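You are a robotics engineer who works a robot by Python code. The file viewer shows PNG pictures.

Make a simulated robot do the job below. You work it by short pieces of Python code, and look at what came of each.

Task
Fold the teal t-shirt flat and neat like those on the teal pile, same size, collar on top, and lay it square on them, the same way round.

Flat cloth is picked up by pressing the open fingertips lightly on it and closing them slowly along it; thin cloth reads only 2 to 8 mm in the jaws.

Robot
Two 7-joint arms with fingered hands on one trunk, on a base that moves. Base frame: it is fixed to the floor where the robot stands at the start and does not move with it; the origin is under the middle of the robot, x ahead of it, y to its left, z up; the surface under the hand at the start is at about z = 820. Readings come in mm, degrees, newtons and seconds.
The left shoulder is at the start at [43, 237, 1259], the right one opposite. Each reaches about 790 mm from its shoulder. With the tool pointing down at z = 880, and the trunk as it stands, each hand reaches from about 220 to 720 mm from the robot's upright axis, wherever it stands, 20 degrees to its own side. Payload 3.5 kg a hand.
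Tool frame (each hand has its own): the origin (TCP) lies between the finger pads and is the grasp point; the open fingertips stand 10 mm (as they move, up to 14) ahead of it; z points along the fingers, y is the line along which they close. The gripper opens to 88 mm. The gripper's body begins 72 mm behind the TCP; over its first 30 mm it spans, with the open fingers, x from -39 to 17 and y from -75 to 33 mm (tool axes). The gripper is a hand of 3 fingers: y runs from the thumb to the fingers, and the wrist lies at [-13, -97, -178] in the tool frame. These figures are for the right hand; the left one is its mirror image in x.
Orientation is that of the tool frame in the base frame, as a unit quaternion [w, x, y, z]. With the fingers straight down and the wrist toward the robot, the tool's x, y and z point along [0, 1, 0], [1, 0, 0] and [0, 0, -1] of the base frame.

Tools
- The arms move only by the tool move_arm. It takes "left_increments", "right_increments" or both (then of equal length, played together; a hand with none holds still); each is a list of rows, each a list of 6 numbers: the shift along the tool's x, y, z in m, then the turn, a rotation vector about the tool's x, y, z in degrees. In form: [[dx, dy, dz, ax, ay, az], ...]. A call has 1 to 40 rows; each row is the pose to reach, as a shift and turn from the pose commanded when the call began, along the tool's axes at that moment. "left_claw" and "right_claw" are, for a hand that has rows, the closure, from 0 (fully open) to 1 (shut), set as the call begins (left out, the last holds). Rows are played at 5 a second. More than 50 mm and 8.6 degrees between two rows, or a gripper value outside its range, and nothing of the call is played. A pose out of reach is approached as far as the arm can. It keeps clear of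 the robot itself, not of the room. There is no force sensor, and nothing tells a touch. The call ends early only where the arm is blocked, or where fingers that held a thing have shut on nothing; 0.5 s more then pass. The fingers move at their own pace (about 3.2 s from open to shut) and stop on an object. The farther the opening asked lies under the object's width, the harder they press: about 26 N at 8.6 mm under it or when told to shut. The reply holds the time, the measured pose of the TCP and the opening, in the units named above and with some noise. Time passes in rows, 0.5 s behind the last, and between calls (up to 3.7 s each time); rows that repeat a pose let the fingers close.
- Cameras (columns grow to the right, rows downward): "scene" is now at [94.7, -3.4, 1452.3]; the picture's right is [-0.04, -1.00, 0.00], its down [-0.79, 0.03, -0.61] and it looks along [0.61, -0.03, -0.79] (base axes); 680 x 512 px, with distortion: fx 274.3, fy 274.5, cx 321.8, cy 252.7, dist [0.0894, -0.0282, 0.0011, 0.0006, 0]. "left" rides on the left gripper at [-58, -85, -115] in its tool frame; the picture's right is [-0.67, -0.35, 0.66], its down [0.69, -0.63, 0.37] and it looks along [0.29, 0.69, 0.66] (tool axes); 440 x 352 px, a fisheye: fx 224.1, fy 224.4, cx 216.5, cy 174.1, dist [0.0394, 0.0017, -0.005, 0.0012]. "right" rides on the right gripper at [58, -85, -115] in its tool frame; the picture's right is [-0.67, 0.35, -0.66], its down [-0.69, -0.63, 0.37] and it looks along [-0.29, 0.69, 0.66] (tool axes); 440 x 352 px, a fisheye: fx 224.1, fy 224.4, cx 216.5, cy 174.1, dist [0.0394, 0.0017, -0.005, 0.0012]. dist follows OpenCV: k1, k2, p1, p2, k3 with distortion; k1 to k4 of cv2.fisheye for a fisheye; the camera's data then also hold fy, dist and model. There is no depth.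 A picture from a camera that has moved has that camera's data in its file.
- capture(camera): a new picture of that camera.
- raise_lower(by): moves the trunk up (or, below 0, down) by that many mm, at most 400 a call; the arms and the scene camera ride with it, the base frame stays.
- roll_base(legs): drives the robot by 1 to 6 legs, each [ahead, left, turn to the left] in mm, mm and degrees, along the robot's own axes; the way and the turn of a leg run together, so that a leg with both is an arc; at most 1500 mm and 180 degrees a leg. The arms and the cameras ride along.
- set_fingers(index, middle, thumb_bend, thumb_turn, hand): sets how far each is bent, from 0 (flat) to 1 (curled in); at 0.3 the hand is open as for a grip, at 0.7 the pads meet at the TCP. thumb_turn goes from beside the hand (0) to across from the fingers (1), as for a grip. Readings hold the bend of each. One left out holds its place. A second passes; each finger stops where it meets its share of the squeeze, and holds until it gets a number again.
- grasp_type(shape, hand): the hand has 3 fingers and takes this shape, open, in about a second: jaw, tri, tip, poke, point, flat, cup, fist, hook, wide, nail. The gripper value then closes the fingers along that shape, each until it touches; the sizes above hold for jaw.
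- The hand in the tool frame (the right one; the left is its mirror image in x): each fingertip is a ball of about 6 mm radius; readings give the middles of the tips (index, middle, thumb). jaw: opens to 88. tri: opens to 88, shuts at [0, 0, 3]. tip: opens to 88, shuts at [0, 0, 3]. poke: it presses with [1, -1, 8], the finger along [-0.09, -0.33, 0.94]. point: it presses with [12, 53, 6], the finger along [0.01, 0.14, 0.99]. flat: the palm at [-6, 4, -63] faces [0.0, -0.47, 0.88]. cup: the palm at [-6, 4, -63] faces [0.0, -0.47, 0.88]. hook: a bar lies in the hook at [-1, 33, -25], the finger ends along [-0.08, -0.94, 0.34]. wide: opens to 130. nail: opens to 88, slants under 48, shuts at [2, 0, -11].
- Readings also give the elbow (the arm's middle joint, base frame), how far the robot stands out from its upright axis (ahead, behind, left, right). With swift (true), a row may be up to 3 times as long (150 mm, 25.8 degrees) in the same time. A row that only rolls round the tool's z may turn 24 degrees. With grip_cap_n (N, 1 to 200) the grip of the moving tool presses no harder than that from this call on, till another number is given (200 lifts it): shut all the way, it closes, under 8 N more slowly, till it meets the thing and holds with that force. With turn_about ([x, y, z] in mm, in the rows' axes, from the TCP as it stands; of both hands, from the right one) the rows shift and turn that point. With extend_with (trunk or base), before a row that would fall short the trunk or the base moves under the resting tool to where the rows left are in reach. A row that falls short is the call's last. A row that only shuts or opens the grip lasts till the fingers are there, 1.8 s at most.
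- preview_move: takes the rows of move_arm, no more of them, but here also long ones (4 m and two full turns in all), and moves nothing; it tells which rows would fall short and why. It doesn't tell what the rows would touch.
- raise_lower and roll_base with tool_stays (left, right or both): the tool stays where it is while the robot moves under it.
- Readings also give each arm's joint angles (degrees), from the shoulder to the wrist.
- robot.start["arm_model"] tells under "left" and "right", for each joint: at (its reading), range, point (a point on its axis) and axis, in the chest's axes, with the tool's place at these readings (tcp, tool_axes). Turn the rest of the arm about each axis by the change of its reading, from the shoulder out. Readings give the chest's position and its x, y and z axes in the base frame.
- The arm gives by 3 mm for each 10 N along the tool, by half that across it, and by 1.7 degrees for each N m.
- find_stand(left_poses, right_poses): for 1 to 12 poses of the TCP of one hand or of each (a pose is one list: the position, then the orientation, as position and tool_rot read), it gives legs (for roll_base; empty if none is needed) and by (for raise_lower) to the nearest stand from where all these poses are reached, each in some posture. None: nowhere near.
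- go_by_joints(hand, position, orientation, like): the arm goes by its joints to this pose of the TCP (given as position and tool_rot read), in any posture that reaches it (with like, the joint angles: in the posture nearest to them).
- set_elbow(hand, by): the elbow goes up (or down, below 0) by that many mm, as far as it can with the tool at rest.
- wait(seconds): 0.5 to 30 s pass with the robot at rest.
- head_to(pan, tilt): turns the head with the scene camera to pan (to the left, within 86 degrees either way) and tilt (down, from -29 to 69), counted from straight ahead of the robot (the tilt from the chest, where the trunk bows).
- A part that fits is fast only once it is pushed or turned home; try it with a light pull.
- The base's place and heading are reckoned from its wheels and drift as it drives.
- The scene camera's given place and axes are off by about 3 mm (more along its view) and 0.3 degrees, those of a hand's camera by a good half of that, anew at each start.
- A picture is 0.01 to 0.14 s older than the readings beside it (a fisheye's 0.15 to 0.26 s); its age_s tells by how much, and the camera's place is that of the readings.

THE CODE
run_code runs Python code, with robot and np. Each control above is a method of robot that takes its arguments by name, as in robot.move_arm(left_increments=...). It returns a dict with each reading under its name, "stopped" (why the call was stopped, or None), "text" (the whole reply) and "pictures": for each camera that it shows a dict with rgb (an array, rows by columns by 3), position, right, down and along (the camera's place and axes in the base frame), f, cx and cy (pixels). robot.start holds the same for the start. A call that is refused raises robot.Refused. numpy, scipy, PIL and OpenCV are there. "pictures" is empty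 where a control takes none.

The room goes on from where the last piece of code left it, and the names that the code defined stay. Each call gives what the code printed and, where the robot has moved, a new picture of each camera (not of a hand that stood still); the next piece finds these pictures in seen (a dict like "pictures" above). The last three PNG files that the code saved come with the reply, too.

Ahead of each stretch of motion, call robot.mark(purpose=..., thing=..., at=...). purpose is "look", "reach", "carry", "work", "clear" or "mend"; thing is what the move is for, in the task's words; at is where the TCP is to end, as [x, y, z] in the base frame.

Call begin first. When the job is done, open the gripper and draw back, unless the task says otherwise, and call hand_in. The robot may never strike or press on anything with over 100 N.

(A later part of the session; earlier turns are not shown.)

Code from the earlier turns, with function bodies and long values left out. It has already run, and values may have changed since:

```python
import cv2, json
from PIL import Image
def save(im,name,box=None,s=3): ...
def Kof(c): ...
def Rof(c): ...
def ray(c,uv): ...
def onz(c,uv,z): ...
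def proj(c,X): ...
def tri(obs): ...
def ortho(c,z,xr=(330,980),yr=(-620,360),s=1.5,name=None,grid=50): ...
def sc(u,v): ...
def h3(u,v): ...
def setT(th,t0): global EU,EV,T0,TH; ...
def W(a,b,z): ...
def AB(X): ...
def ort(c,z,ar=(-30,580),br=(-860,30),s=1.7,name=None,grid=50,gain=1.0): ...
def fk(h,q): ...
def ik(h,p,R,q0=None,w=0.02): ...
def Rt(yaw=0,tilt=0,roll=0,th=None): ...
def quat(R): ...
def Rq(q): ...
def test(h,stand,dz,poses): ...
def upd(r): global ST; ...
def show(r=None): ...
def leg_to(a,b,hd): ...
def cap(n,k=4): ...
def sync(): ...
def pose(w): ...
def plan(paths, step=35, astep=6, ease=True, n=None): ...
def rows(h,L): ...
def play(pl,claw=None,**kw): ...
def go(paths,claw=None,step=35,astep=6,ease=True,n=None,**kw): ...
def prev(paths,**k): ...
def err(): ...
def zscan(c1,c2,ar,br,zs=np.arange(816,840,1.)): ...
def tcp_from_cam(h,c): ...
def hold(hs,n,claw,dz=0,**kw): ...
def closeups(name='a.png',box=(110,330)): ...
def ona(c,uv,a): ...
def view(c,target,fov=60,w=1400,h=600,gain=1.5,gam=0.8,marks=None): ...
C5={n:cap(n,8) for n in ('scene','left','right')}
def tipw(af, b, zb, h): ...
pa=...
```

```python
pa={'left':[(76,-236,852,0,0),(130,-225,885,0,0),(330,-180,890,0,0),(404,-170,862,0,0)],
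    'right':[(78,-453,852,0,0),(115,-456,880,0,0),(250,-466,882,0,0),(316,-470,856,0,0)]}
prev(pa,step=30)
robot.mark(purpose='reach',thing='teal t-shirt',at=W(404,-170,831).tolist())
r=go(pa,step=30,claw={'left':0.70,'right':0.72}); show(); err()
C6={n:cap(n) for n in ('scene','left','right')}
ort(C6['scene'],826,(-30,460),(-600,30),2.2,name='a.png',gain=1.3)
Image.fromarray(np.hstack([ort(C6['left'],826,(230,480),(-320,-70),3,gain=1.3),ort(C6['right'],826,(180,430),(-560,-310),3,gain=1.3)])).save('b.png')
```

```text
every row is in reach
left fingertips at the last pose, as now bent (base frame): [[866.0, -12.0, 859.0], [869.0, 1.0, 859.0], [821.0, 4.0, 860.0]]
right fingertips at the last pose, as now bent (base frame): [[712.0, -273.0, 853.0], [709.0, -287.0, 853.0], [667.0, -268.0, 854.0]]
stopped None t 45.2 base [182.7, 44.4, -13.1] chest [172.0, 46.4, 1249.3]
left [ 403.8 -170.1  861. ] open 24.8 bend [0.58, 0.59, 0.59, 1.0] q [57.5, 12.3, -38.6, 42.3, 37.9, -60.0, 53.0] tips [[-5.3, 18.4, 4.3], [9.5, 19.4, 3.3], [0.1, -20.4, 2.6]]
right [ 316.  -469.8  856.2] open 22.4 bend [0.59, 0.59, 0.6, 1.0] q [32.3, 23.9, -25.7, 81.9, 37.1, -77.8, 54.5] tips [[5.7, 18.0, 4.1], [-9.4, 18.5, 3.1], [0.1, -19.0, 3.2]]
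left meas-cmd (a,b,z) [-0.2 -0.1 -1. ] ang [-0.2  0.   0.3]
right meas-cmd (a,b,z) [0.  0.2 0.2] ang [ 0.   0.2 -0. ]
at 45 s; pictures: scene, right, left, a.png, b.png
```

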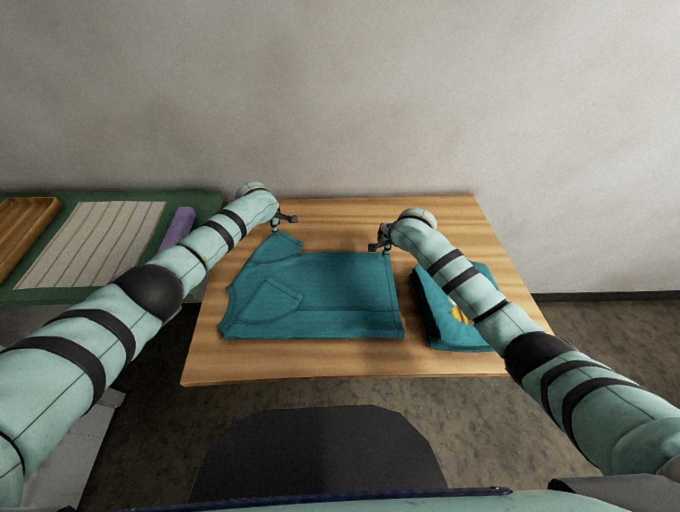

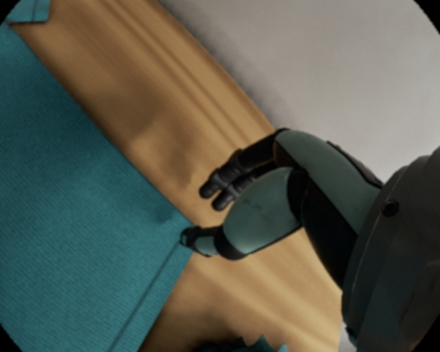

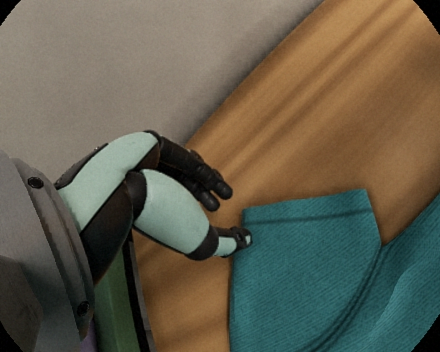

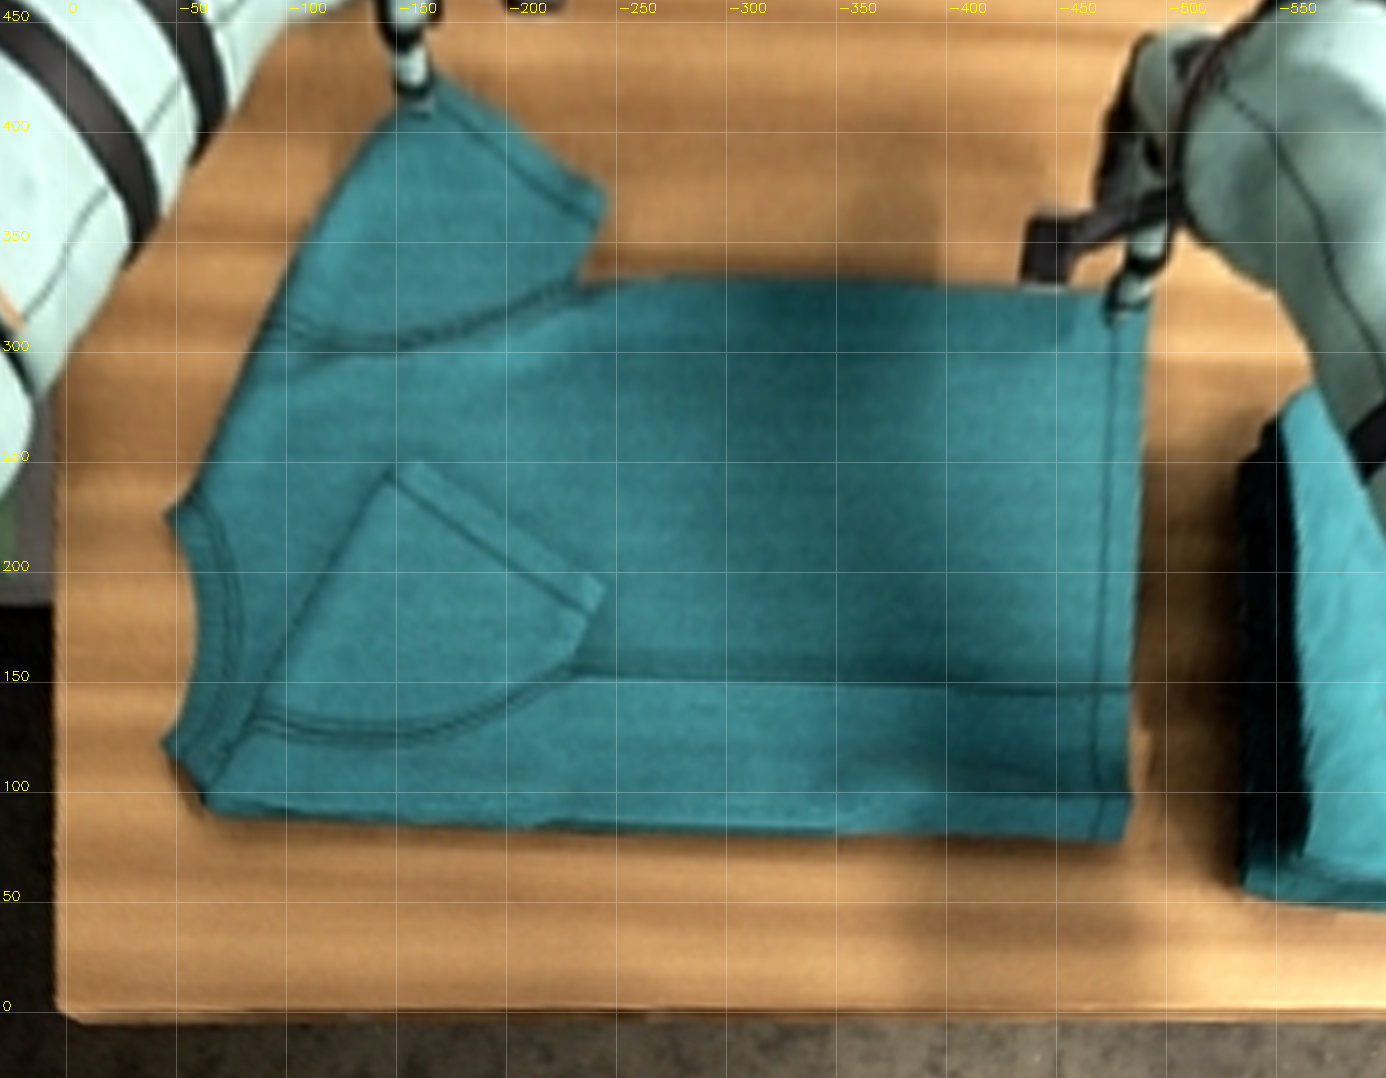

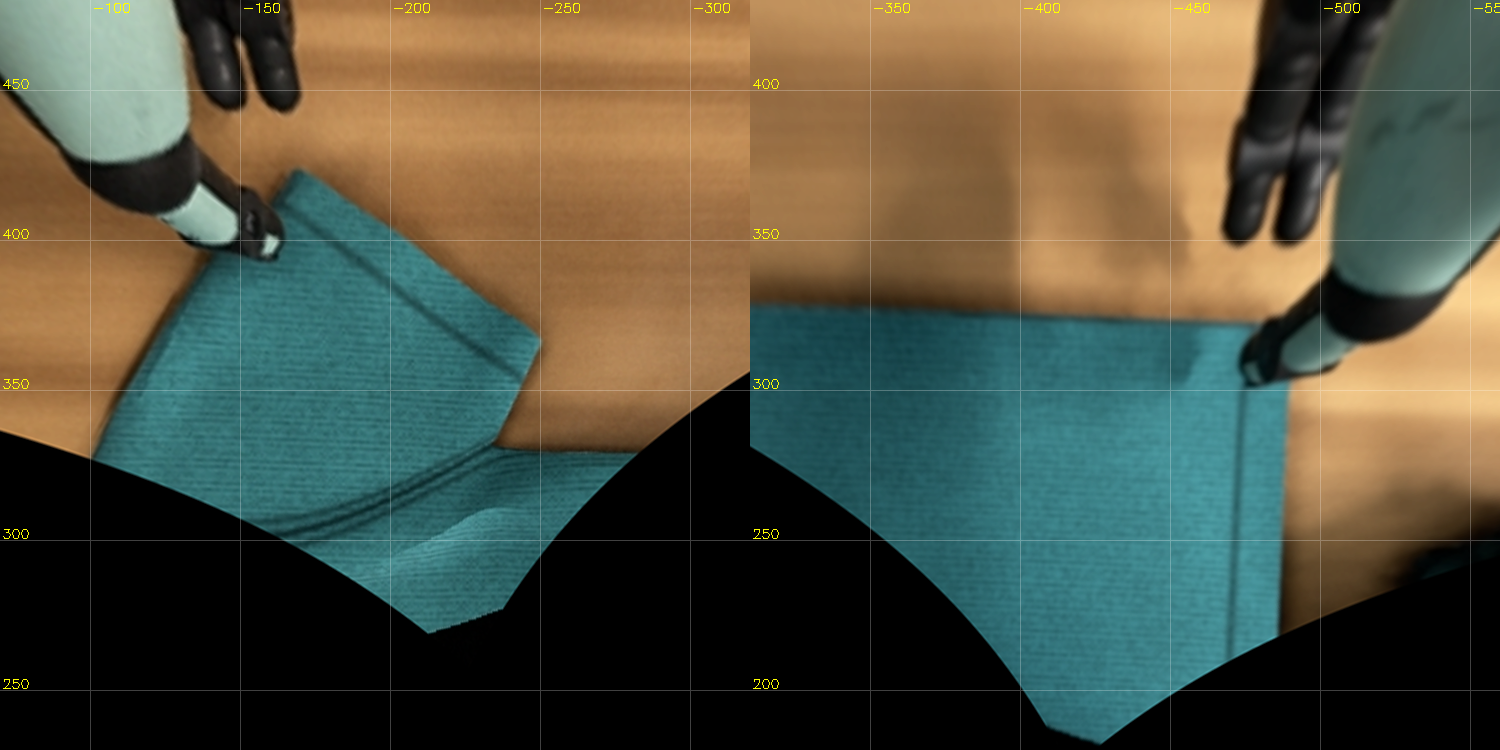

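```python
r=go({'left':[(403,-172,840),(403,-172,829.8)],'right':[(311,-471,838),(311,-471,829.3)]},step=9); show(); err()
robot.mark(purpose='work',thing='teal t-shirt',at=W(403,-172,831).tolist())
r=hold(('left','right'),8,1.0,dz=0.5); show(); err()
c=closeups()
```

```text
stopped None t 46.9 base [182.6, 44.4, -13.1] chest [169.8, 47.0, 1249.5]
left [ 402.4 -173.3  831.5] open 25.8 bend [0.58, 0.59, 0.58, 1.0] q [59.5, 8.3, -40.0, 30.4, 36.0, -50.3, 49.1] tips [[-5.3, 18.4, 4.3], [9.5, 19.4, 3.3], [0.1, -18.7, 1.8]]
right [ 311.1 -471.3  831.7] open 22.8 bend [0.59, 0.59, 0.6, 1.0] q [31.2, 23.3, -27.0, 78.7, 34.4, -72.7, 53.2] tips [[5.7, 18.0, 4.1], [-9.4, 18.5, 3.1], [0.1, -19.0, 3.2]]
left meas-cmd (a,b,z) [-0.6 -1.3  1.7] ang [-0.2  0.   0.3]
right meas-cmd (a,b,z) [ 0.1 -0.3  2.4] ang [ 0.   0.2 -0. ]
stopped None t 50.0 base [182.7, 44.4, -13.1] chest [169.7, 46.9, 1249.4]
left [ 402.  -173.4  831.9] open 0.0 bend [0.71, 0.72, 0.7, 1.0] q [59.3, 8.5, -40.0, 30.9, 36.0, -50.7, 49.3] tips [[-5.2, -0.7, 2.1], [8.1, 0.2, 2.6], [0.7, -8.2, 2.7]]
right [ 310.9 -470.6  832.3] open 0.0 bend [0.7, 0.7, 0.7, 1.0] q [31.2, 23.3, -27.0, 78.9, 34.4, -72.9, 53.4] tips [[6.4, 3.0, 3.8], [-8.3, 3.9, 3.7], [-0.2, -10.2, 3.5]]
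left meas-cmd (a,b,z) [-1.  -1.4  1.6] ang [0.  0.  0.3]
right meas-cmd (a,b,z) [-0.1  0.4  2.5] ang [-0.1  0.2 -0. ]
at 50 s; pictures: scene, right, left, a.png
```

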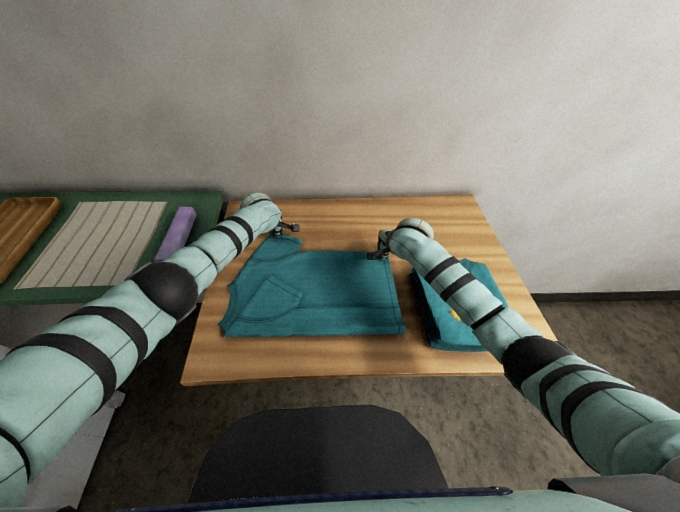

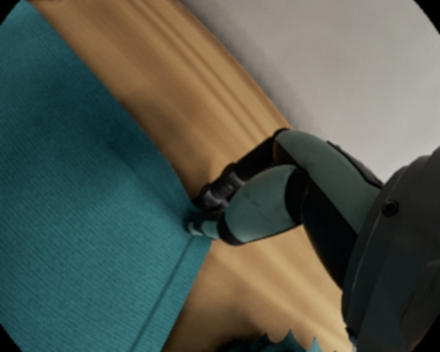

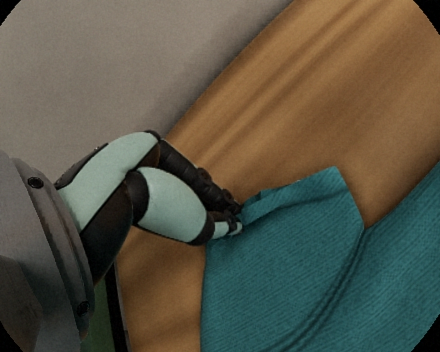

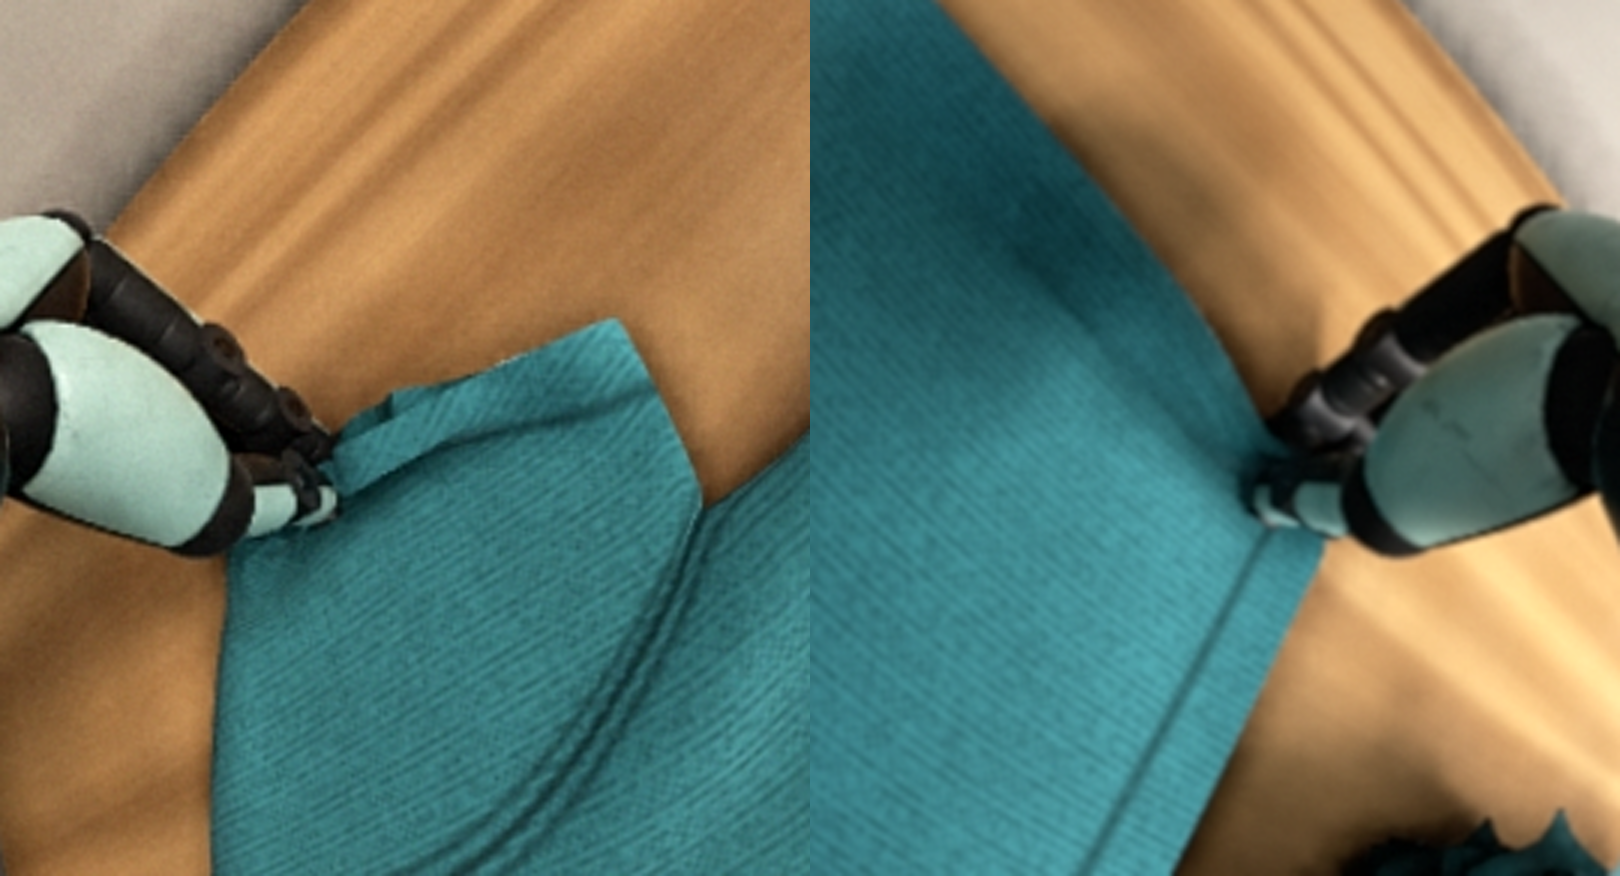

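```python
L=[];Rr=[]
for th in (20,45,70,95,120,145):
    t=np.radians(th); f=th/180
    L.append((268+135*np.cos(t)+4*f,-173,832+112*np.sin(t)+8*f,0,35*f))
    Rr.append((260+51*np.cos(t)+4*f,-471,832+44*np.sin(t)+6*f,0,35*f))
pa={'left':L,'right':Rr}; print(np.round(L),np.round(Rr))
robot.mark(purpose='work',thing='teal t-shirt',at=W(141,-173,852).tolist())
r=go(pa,step=20); show(); err()
c=closeups();ort(cap('scene'),828,(-30,460),(-600,30),2.2,name='b.png',gain=1.3);
```

```text
[[ 395. -173.  871.    0.    4.]
 [ 364. -173.  913.    0.    9.]
 [ 316. -173.  940.    0.   14.]
 [ 258. -173.  948.    0.   18.]
 [ 203. -173.  934.    0.   23.]
 [ 161. -173.  903.    0.   28.]] [[ 308. -471.  848.    0.    4.]
 [ 297. -471.  865.    0.    9.]
 [ 279. -471.  876.    0.   14.]
 [ 258. -471.  879.    0.   18.]
 [ 237. -471.  874.    0.   23.]
 [ 221. -471.  862.    0.   28.]]
stopped None t 54.8 base [182.7, 44.4, -13.1] chest [169.7, 47.3, 1249.2]
left [ 160.2 -172.9  902.3] open 0.0 bend [0.71, 0.72, 0.7, 1.0] q [11.4, 28.9, -50.3, 121.4, -8.2, -82.6, 88.9] tips [[-5.2, -0.7, 2.1], [8.1, 0.2, 2.6], [0.7, -8.2, 2.7]]
right [ 221.4 -470.9  862. ] open 0.0 bend [0.69, 0.7, 0.7, 1.0] q [3.8, 26.6, -29.1, 108.8, -9.5, -53.3, 68.0] tips [[5.8, 4.1, 4.1], [-8.3, 3.9, 3.7], [-0.2, -10.2, 3.5]]
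left meas-cmd (a,b,z) [-0.5  0.1 -0.4] ang [ 0.2 -0.3  0.2]
right meas-cmd (a,b,z) [-0.1  0.1 -0.1] ang [-0.1  0.4  0.2]
at 55 s; pictures: scene, right, left, a.png, b.png
```

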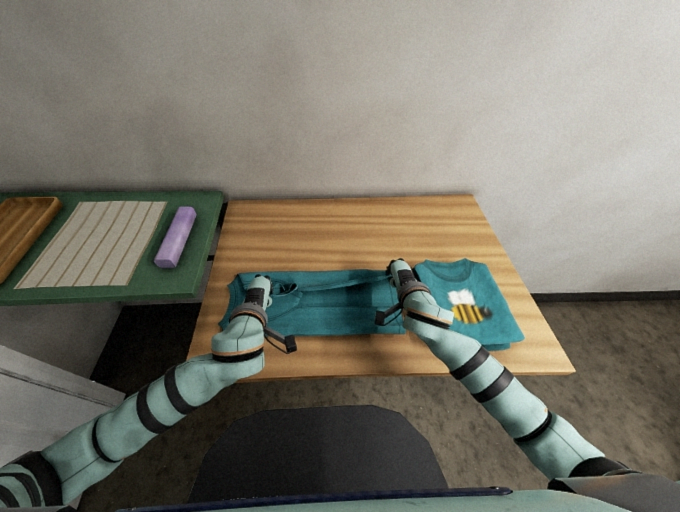

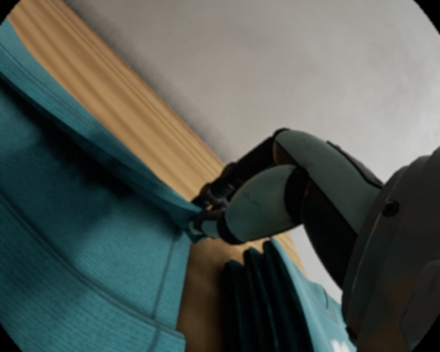

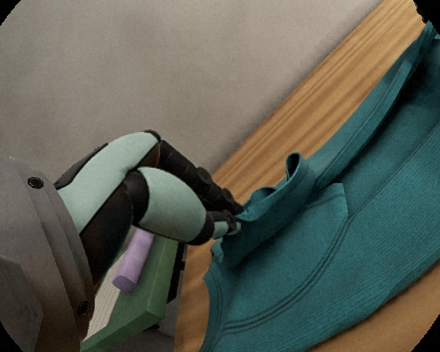

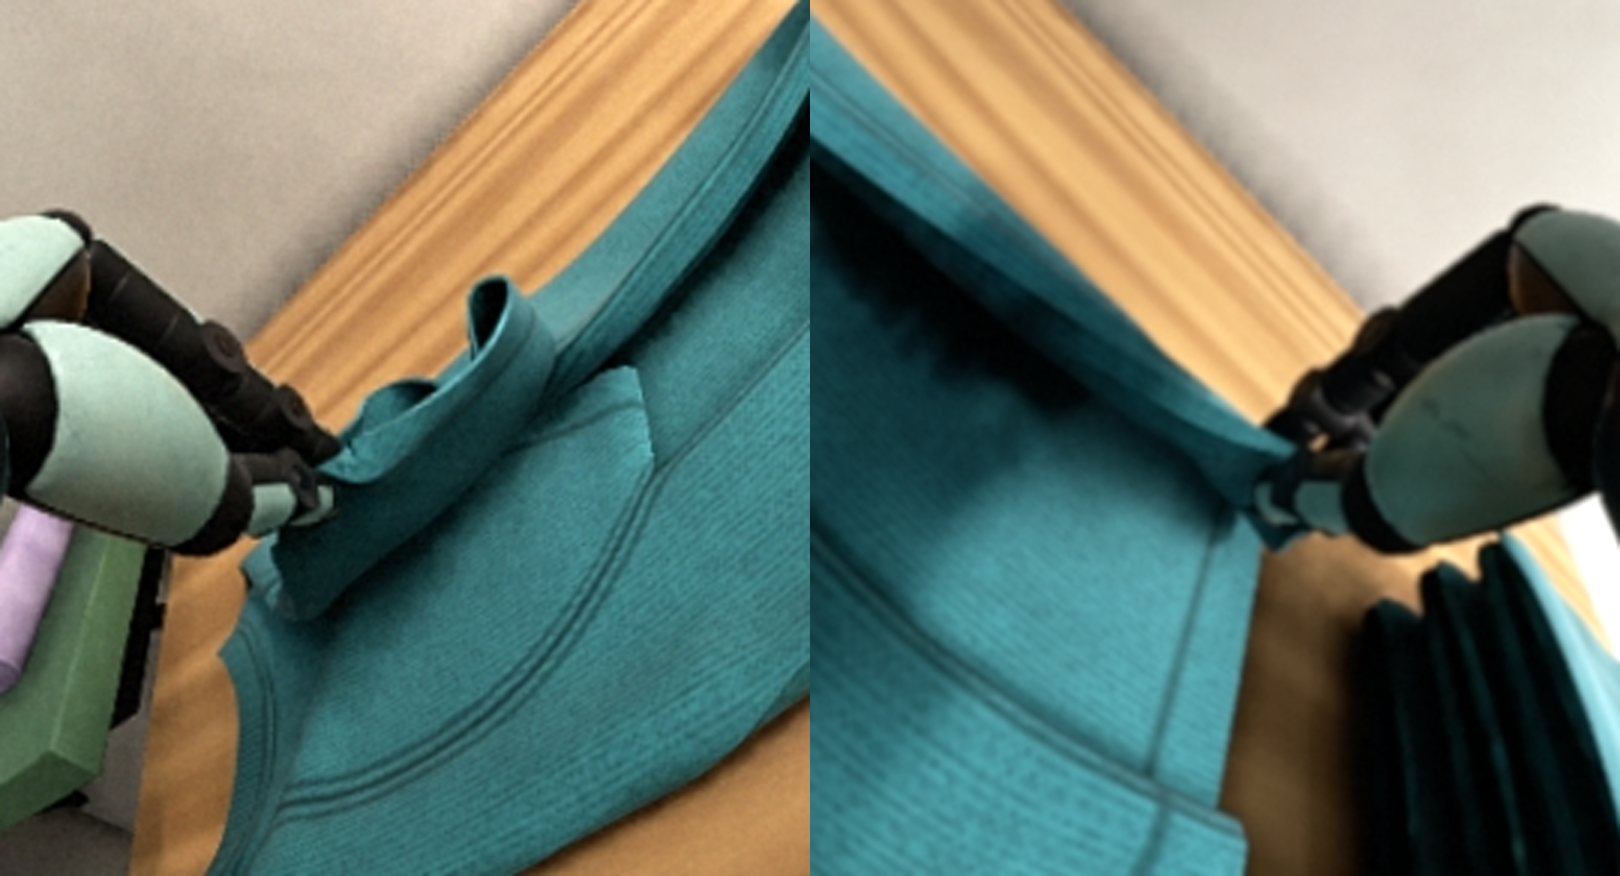

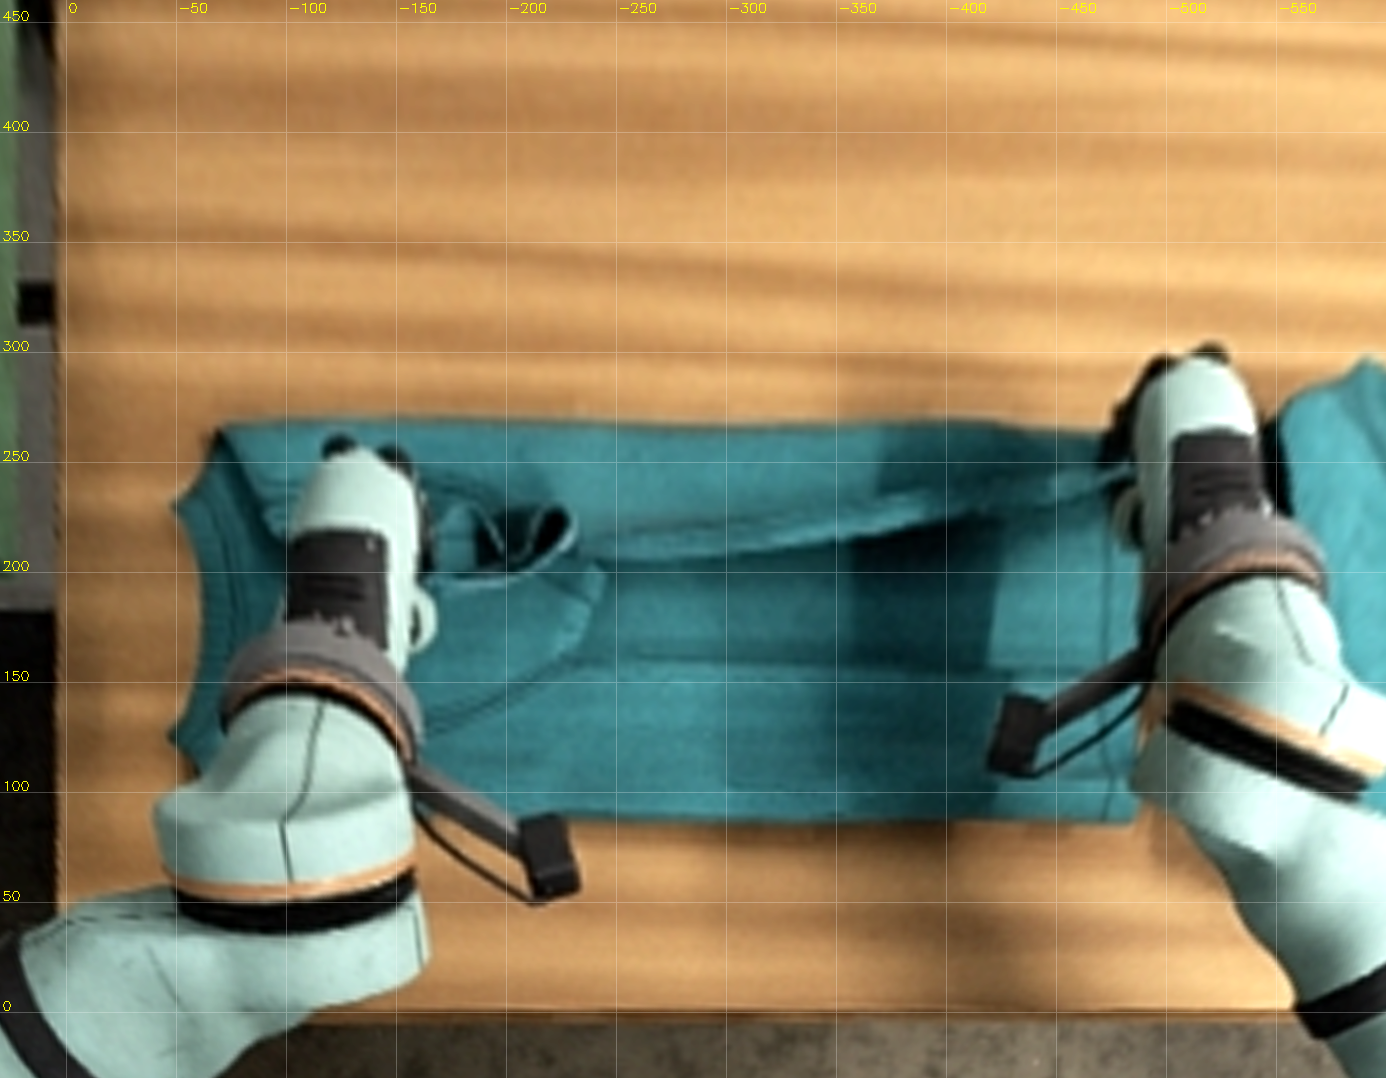

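```python
pa={'left':[(143,-172,878,0,35),(131,-171,854,0,41)],'right':[(214,-471,855,0,34),(208,-471,848,0,40)]}
r=go(pa,step=12); show(); err()
c=closeups();ort(cap('scene'),830,(-30,460),(-600,30),2.2,name='b.png',gain=1.3);
```

```text
stopped None t 56.9 base [182.7, 44.4, -13.1] chest [169.4, 47.4, 1248.8]
left [ 130.3 -171.   853.2] open 0.0 bend [0.71, 0.72, 0.7, 1.0] q [5.2, 30.1, -59.8, 110.6, -41.9, -73.4, 109.7] tips [[-5.2, -0.7, 2.1], [8.1, 0.2, 2.6], [0.7, -8.2, 2.7]]
right [ 207.2 -470.7  847.6] open 0.0 bend [0.69, 0.7, 0.7, 1.0] q [-4.5, 20.2, -26.5, 103.7, -43.9, -34.7, 80.2] tips [[5.8, 4.1, 4.1], [-8.3, 3.9, 3.7], [-0.5, -8.8, 2.5]]
left meas-cmd (a,b,z) [-0.7 -0.  -0.8] ang [-0.1 -0.1  0.1]
right meas-cmd (a,b,z) [-0.8  0.3 -0.4] ang [-0.1  0.1 -0.1]
at 57 s; pictures: scene, right, left, a.png, b.png
```

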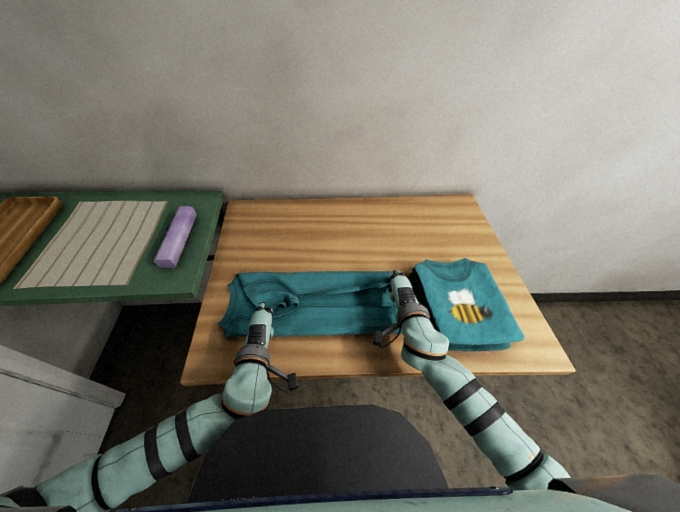

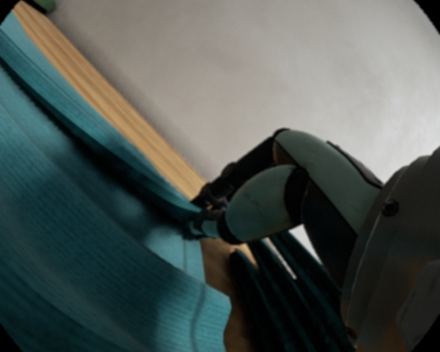

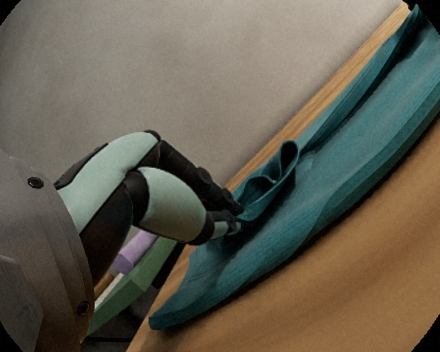

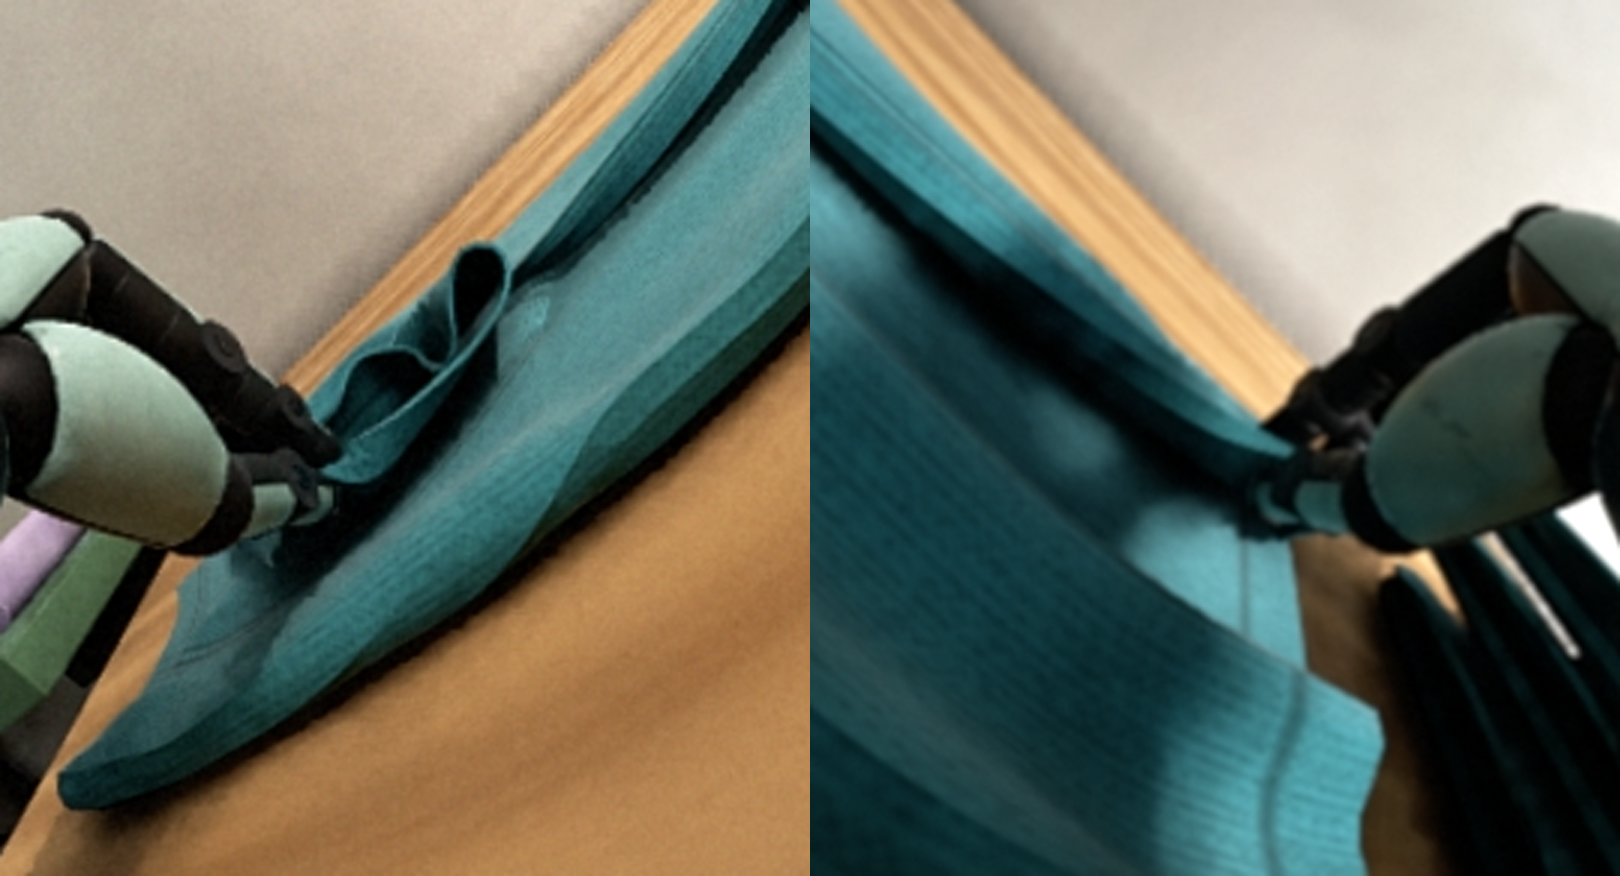

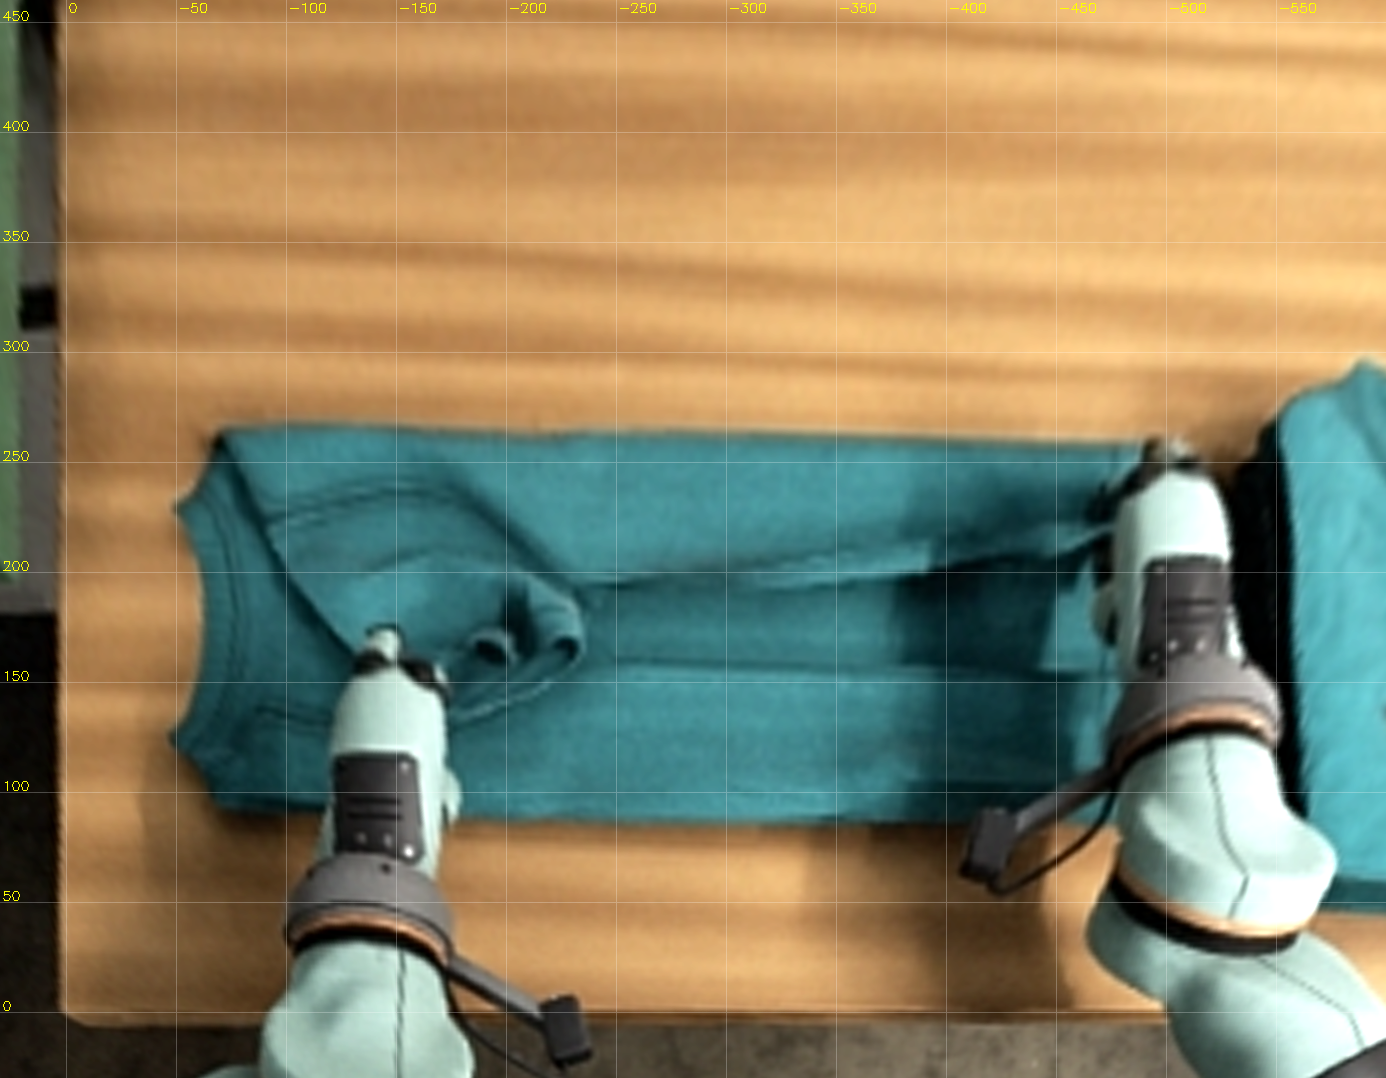

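```python
robot.mark(purpose='clear',thing='teal t-shirt',at=W(85,-171,900).tolist())
r=hold(('left','right'),4,0.68,dz=2.5)
pa={'left':[(108,-171,864,0,40),(88,-171,884,0,36),(80,-171,915,0,30)],'right':[(186,-471,858,0,39),(168,-470,878,0,35),(160,-468,910,0,28)]}
r=go(pa,step=14); show(); err()
c=closeups();ort(cap('scene'),830,(-30,460),(-600,30),2.2,name='b.png',gain=1.3);
```

```text
stopped None t 60.3 base [182.7, 44.4, -13.1] chest [169.1, 47.4, 1248.9]
left [  78.8 -170.7  914.8] open 29.8 bend [0.57, 0.57, 0.56, 1.0] q [-0.7, 30.6, -55.9, 132.9, -20.5, -85.8, 89.8] tips [[-4.7, 20.7, 2.8], [8.5, 20.2, 3.1], [-0.3, -21.7, 2.5]]
right [ 158.9 -468.8  909.8] open 29.4 bend [0.57, 0.57, 0.56, 1.0] q [-5.5, 27.4, -27.8, 126.9, -5.3, -63.4, 64.0] tips [[4.9, 19.4, 4.0], [-8.8, 20.0, 3.6], [-0.1, -21.2, 1.8]]
left meas-cmd (a,b,z) [-1.2  0.3 -0.2] ang [ 0.  -0.1  0.3]
right meas-cmd (a,b,z) [-1.1 -0.8 -0.2] ang [-0.2  0.2 -0. ]
at 60 s; pictures: scene, right, left, a.png, b.png
```

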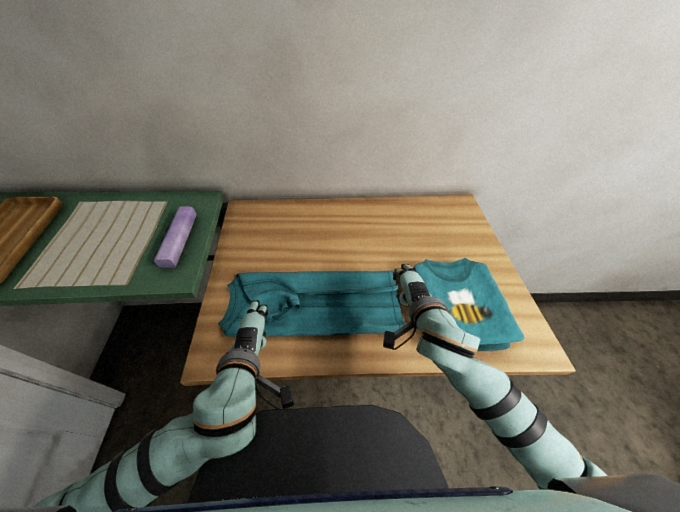

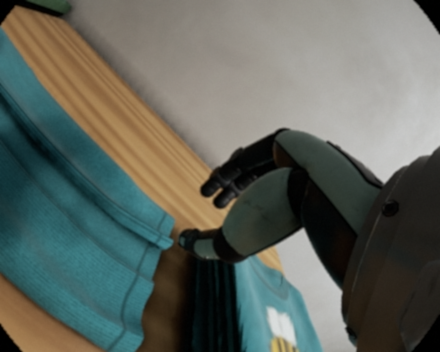

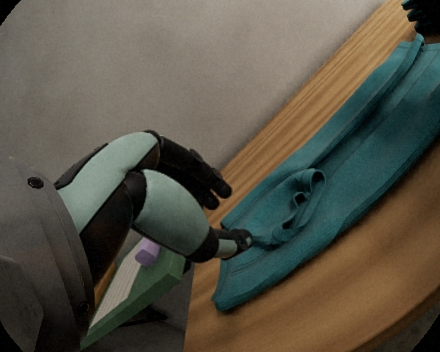

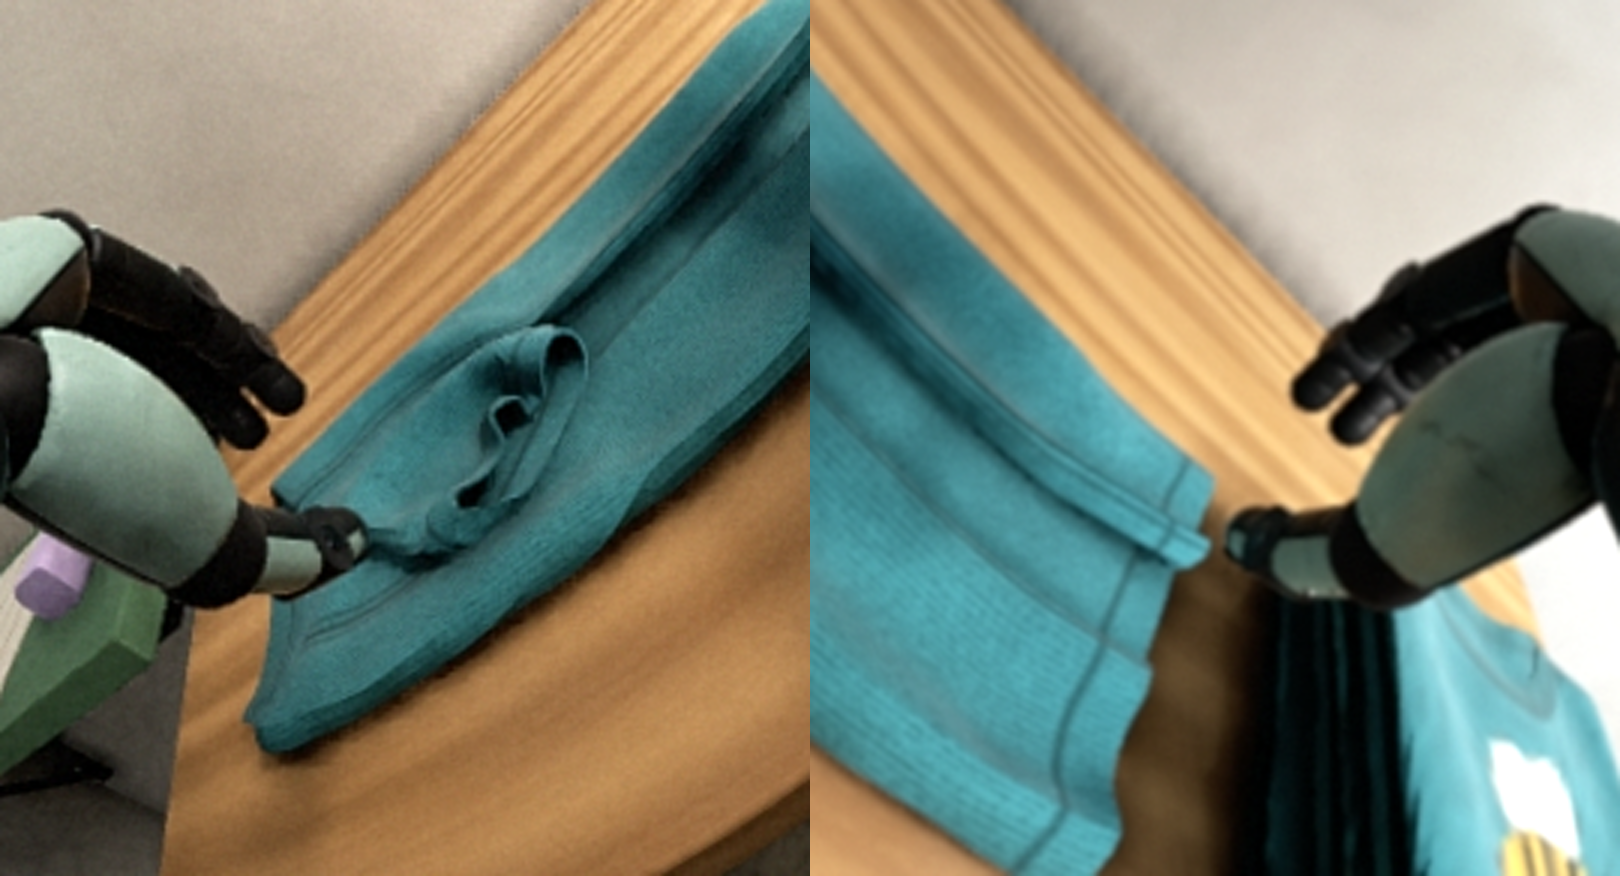

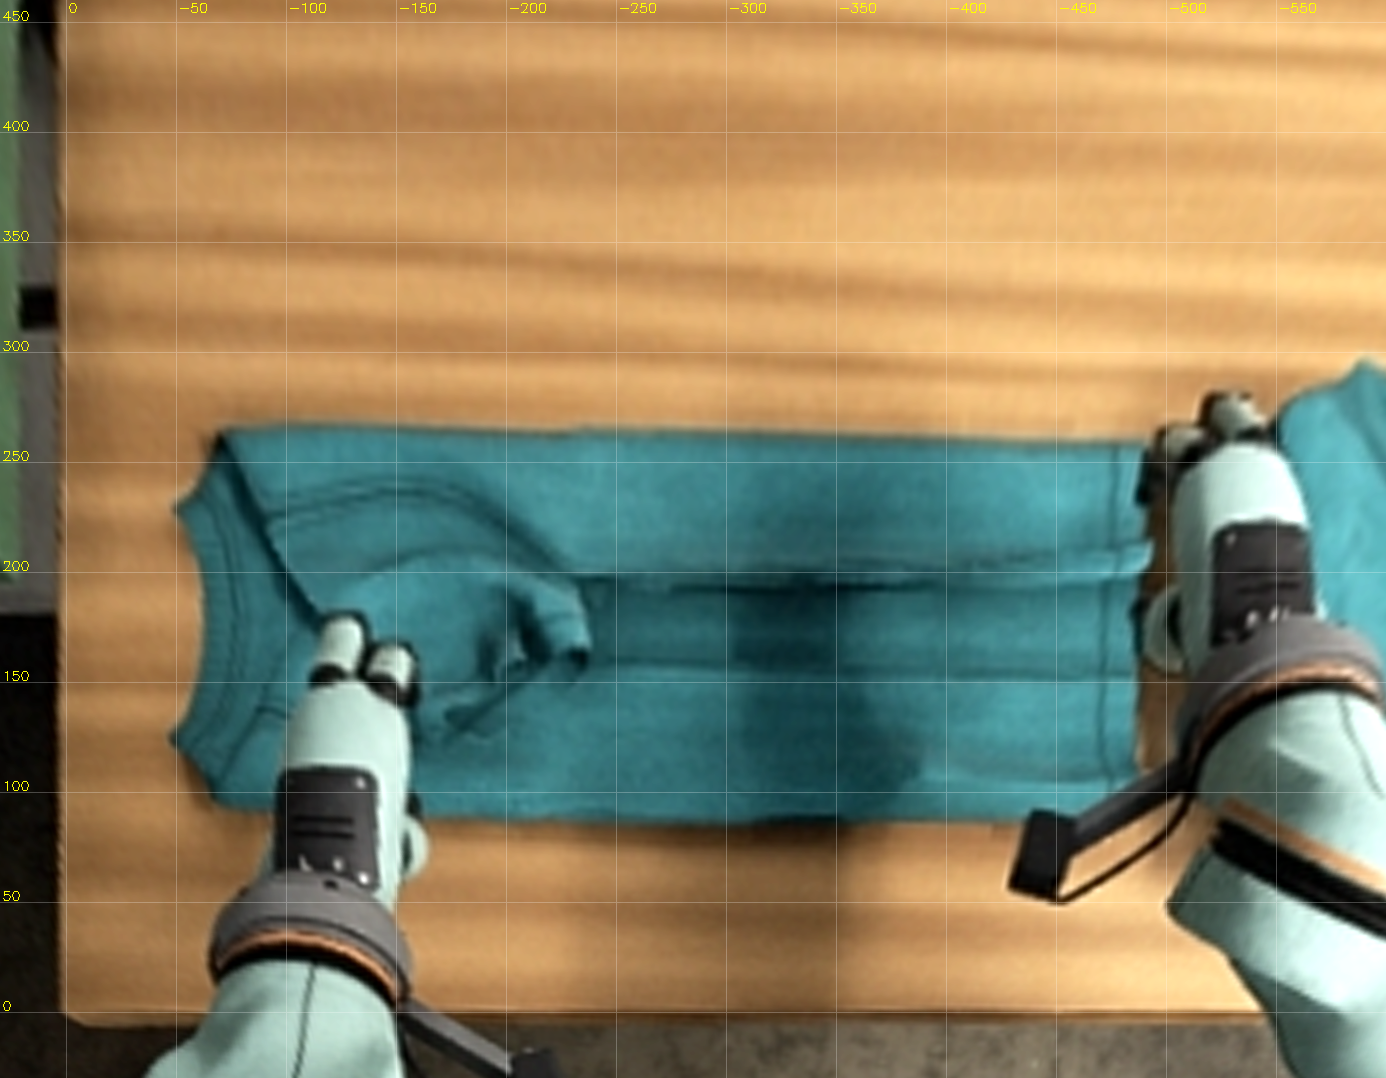

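```python
C7={n:cap(n,8) for n in ('scene','left','right')}
print(AB(C7['left']['position']),AB(C7['right']['position']))
mk=[(a,b,830) for a in (100,150,200) for b in (-150,-200,-250)]
Image.fromarray(view(C7['left'],(160,-180,835),60,1400,800,marks=mk)).save('a.png')
Image.fromarray(view(C7['right'],(180,-400,830),80,1400,700)).save('b.png')
ort(C7['scene'],840,(70,290),(-300,-20),5.0,name='c.png',gain=1.4);
```

```text
[ -52.97421939 -228.27380945  971.9       ] [  28.59939753 -411.69887595  971.1       ]
at 60 s; pictures: a.png, b.png, c.png
```

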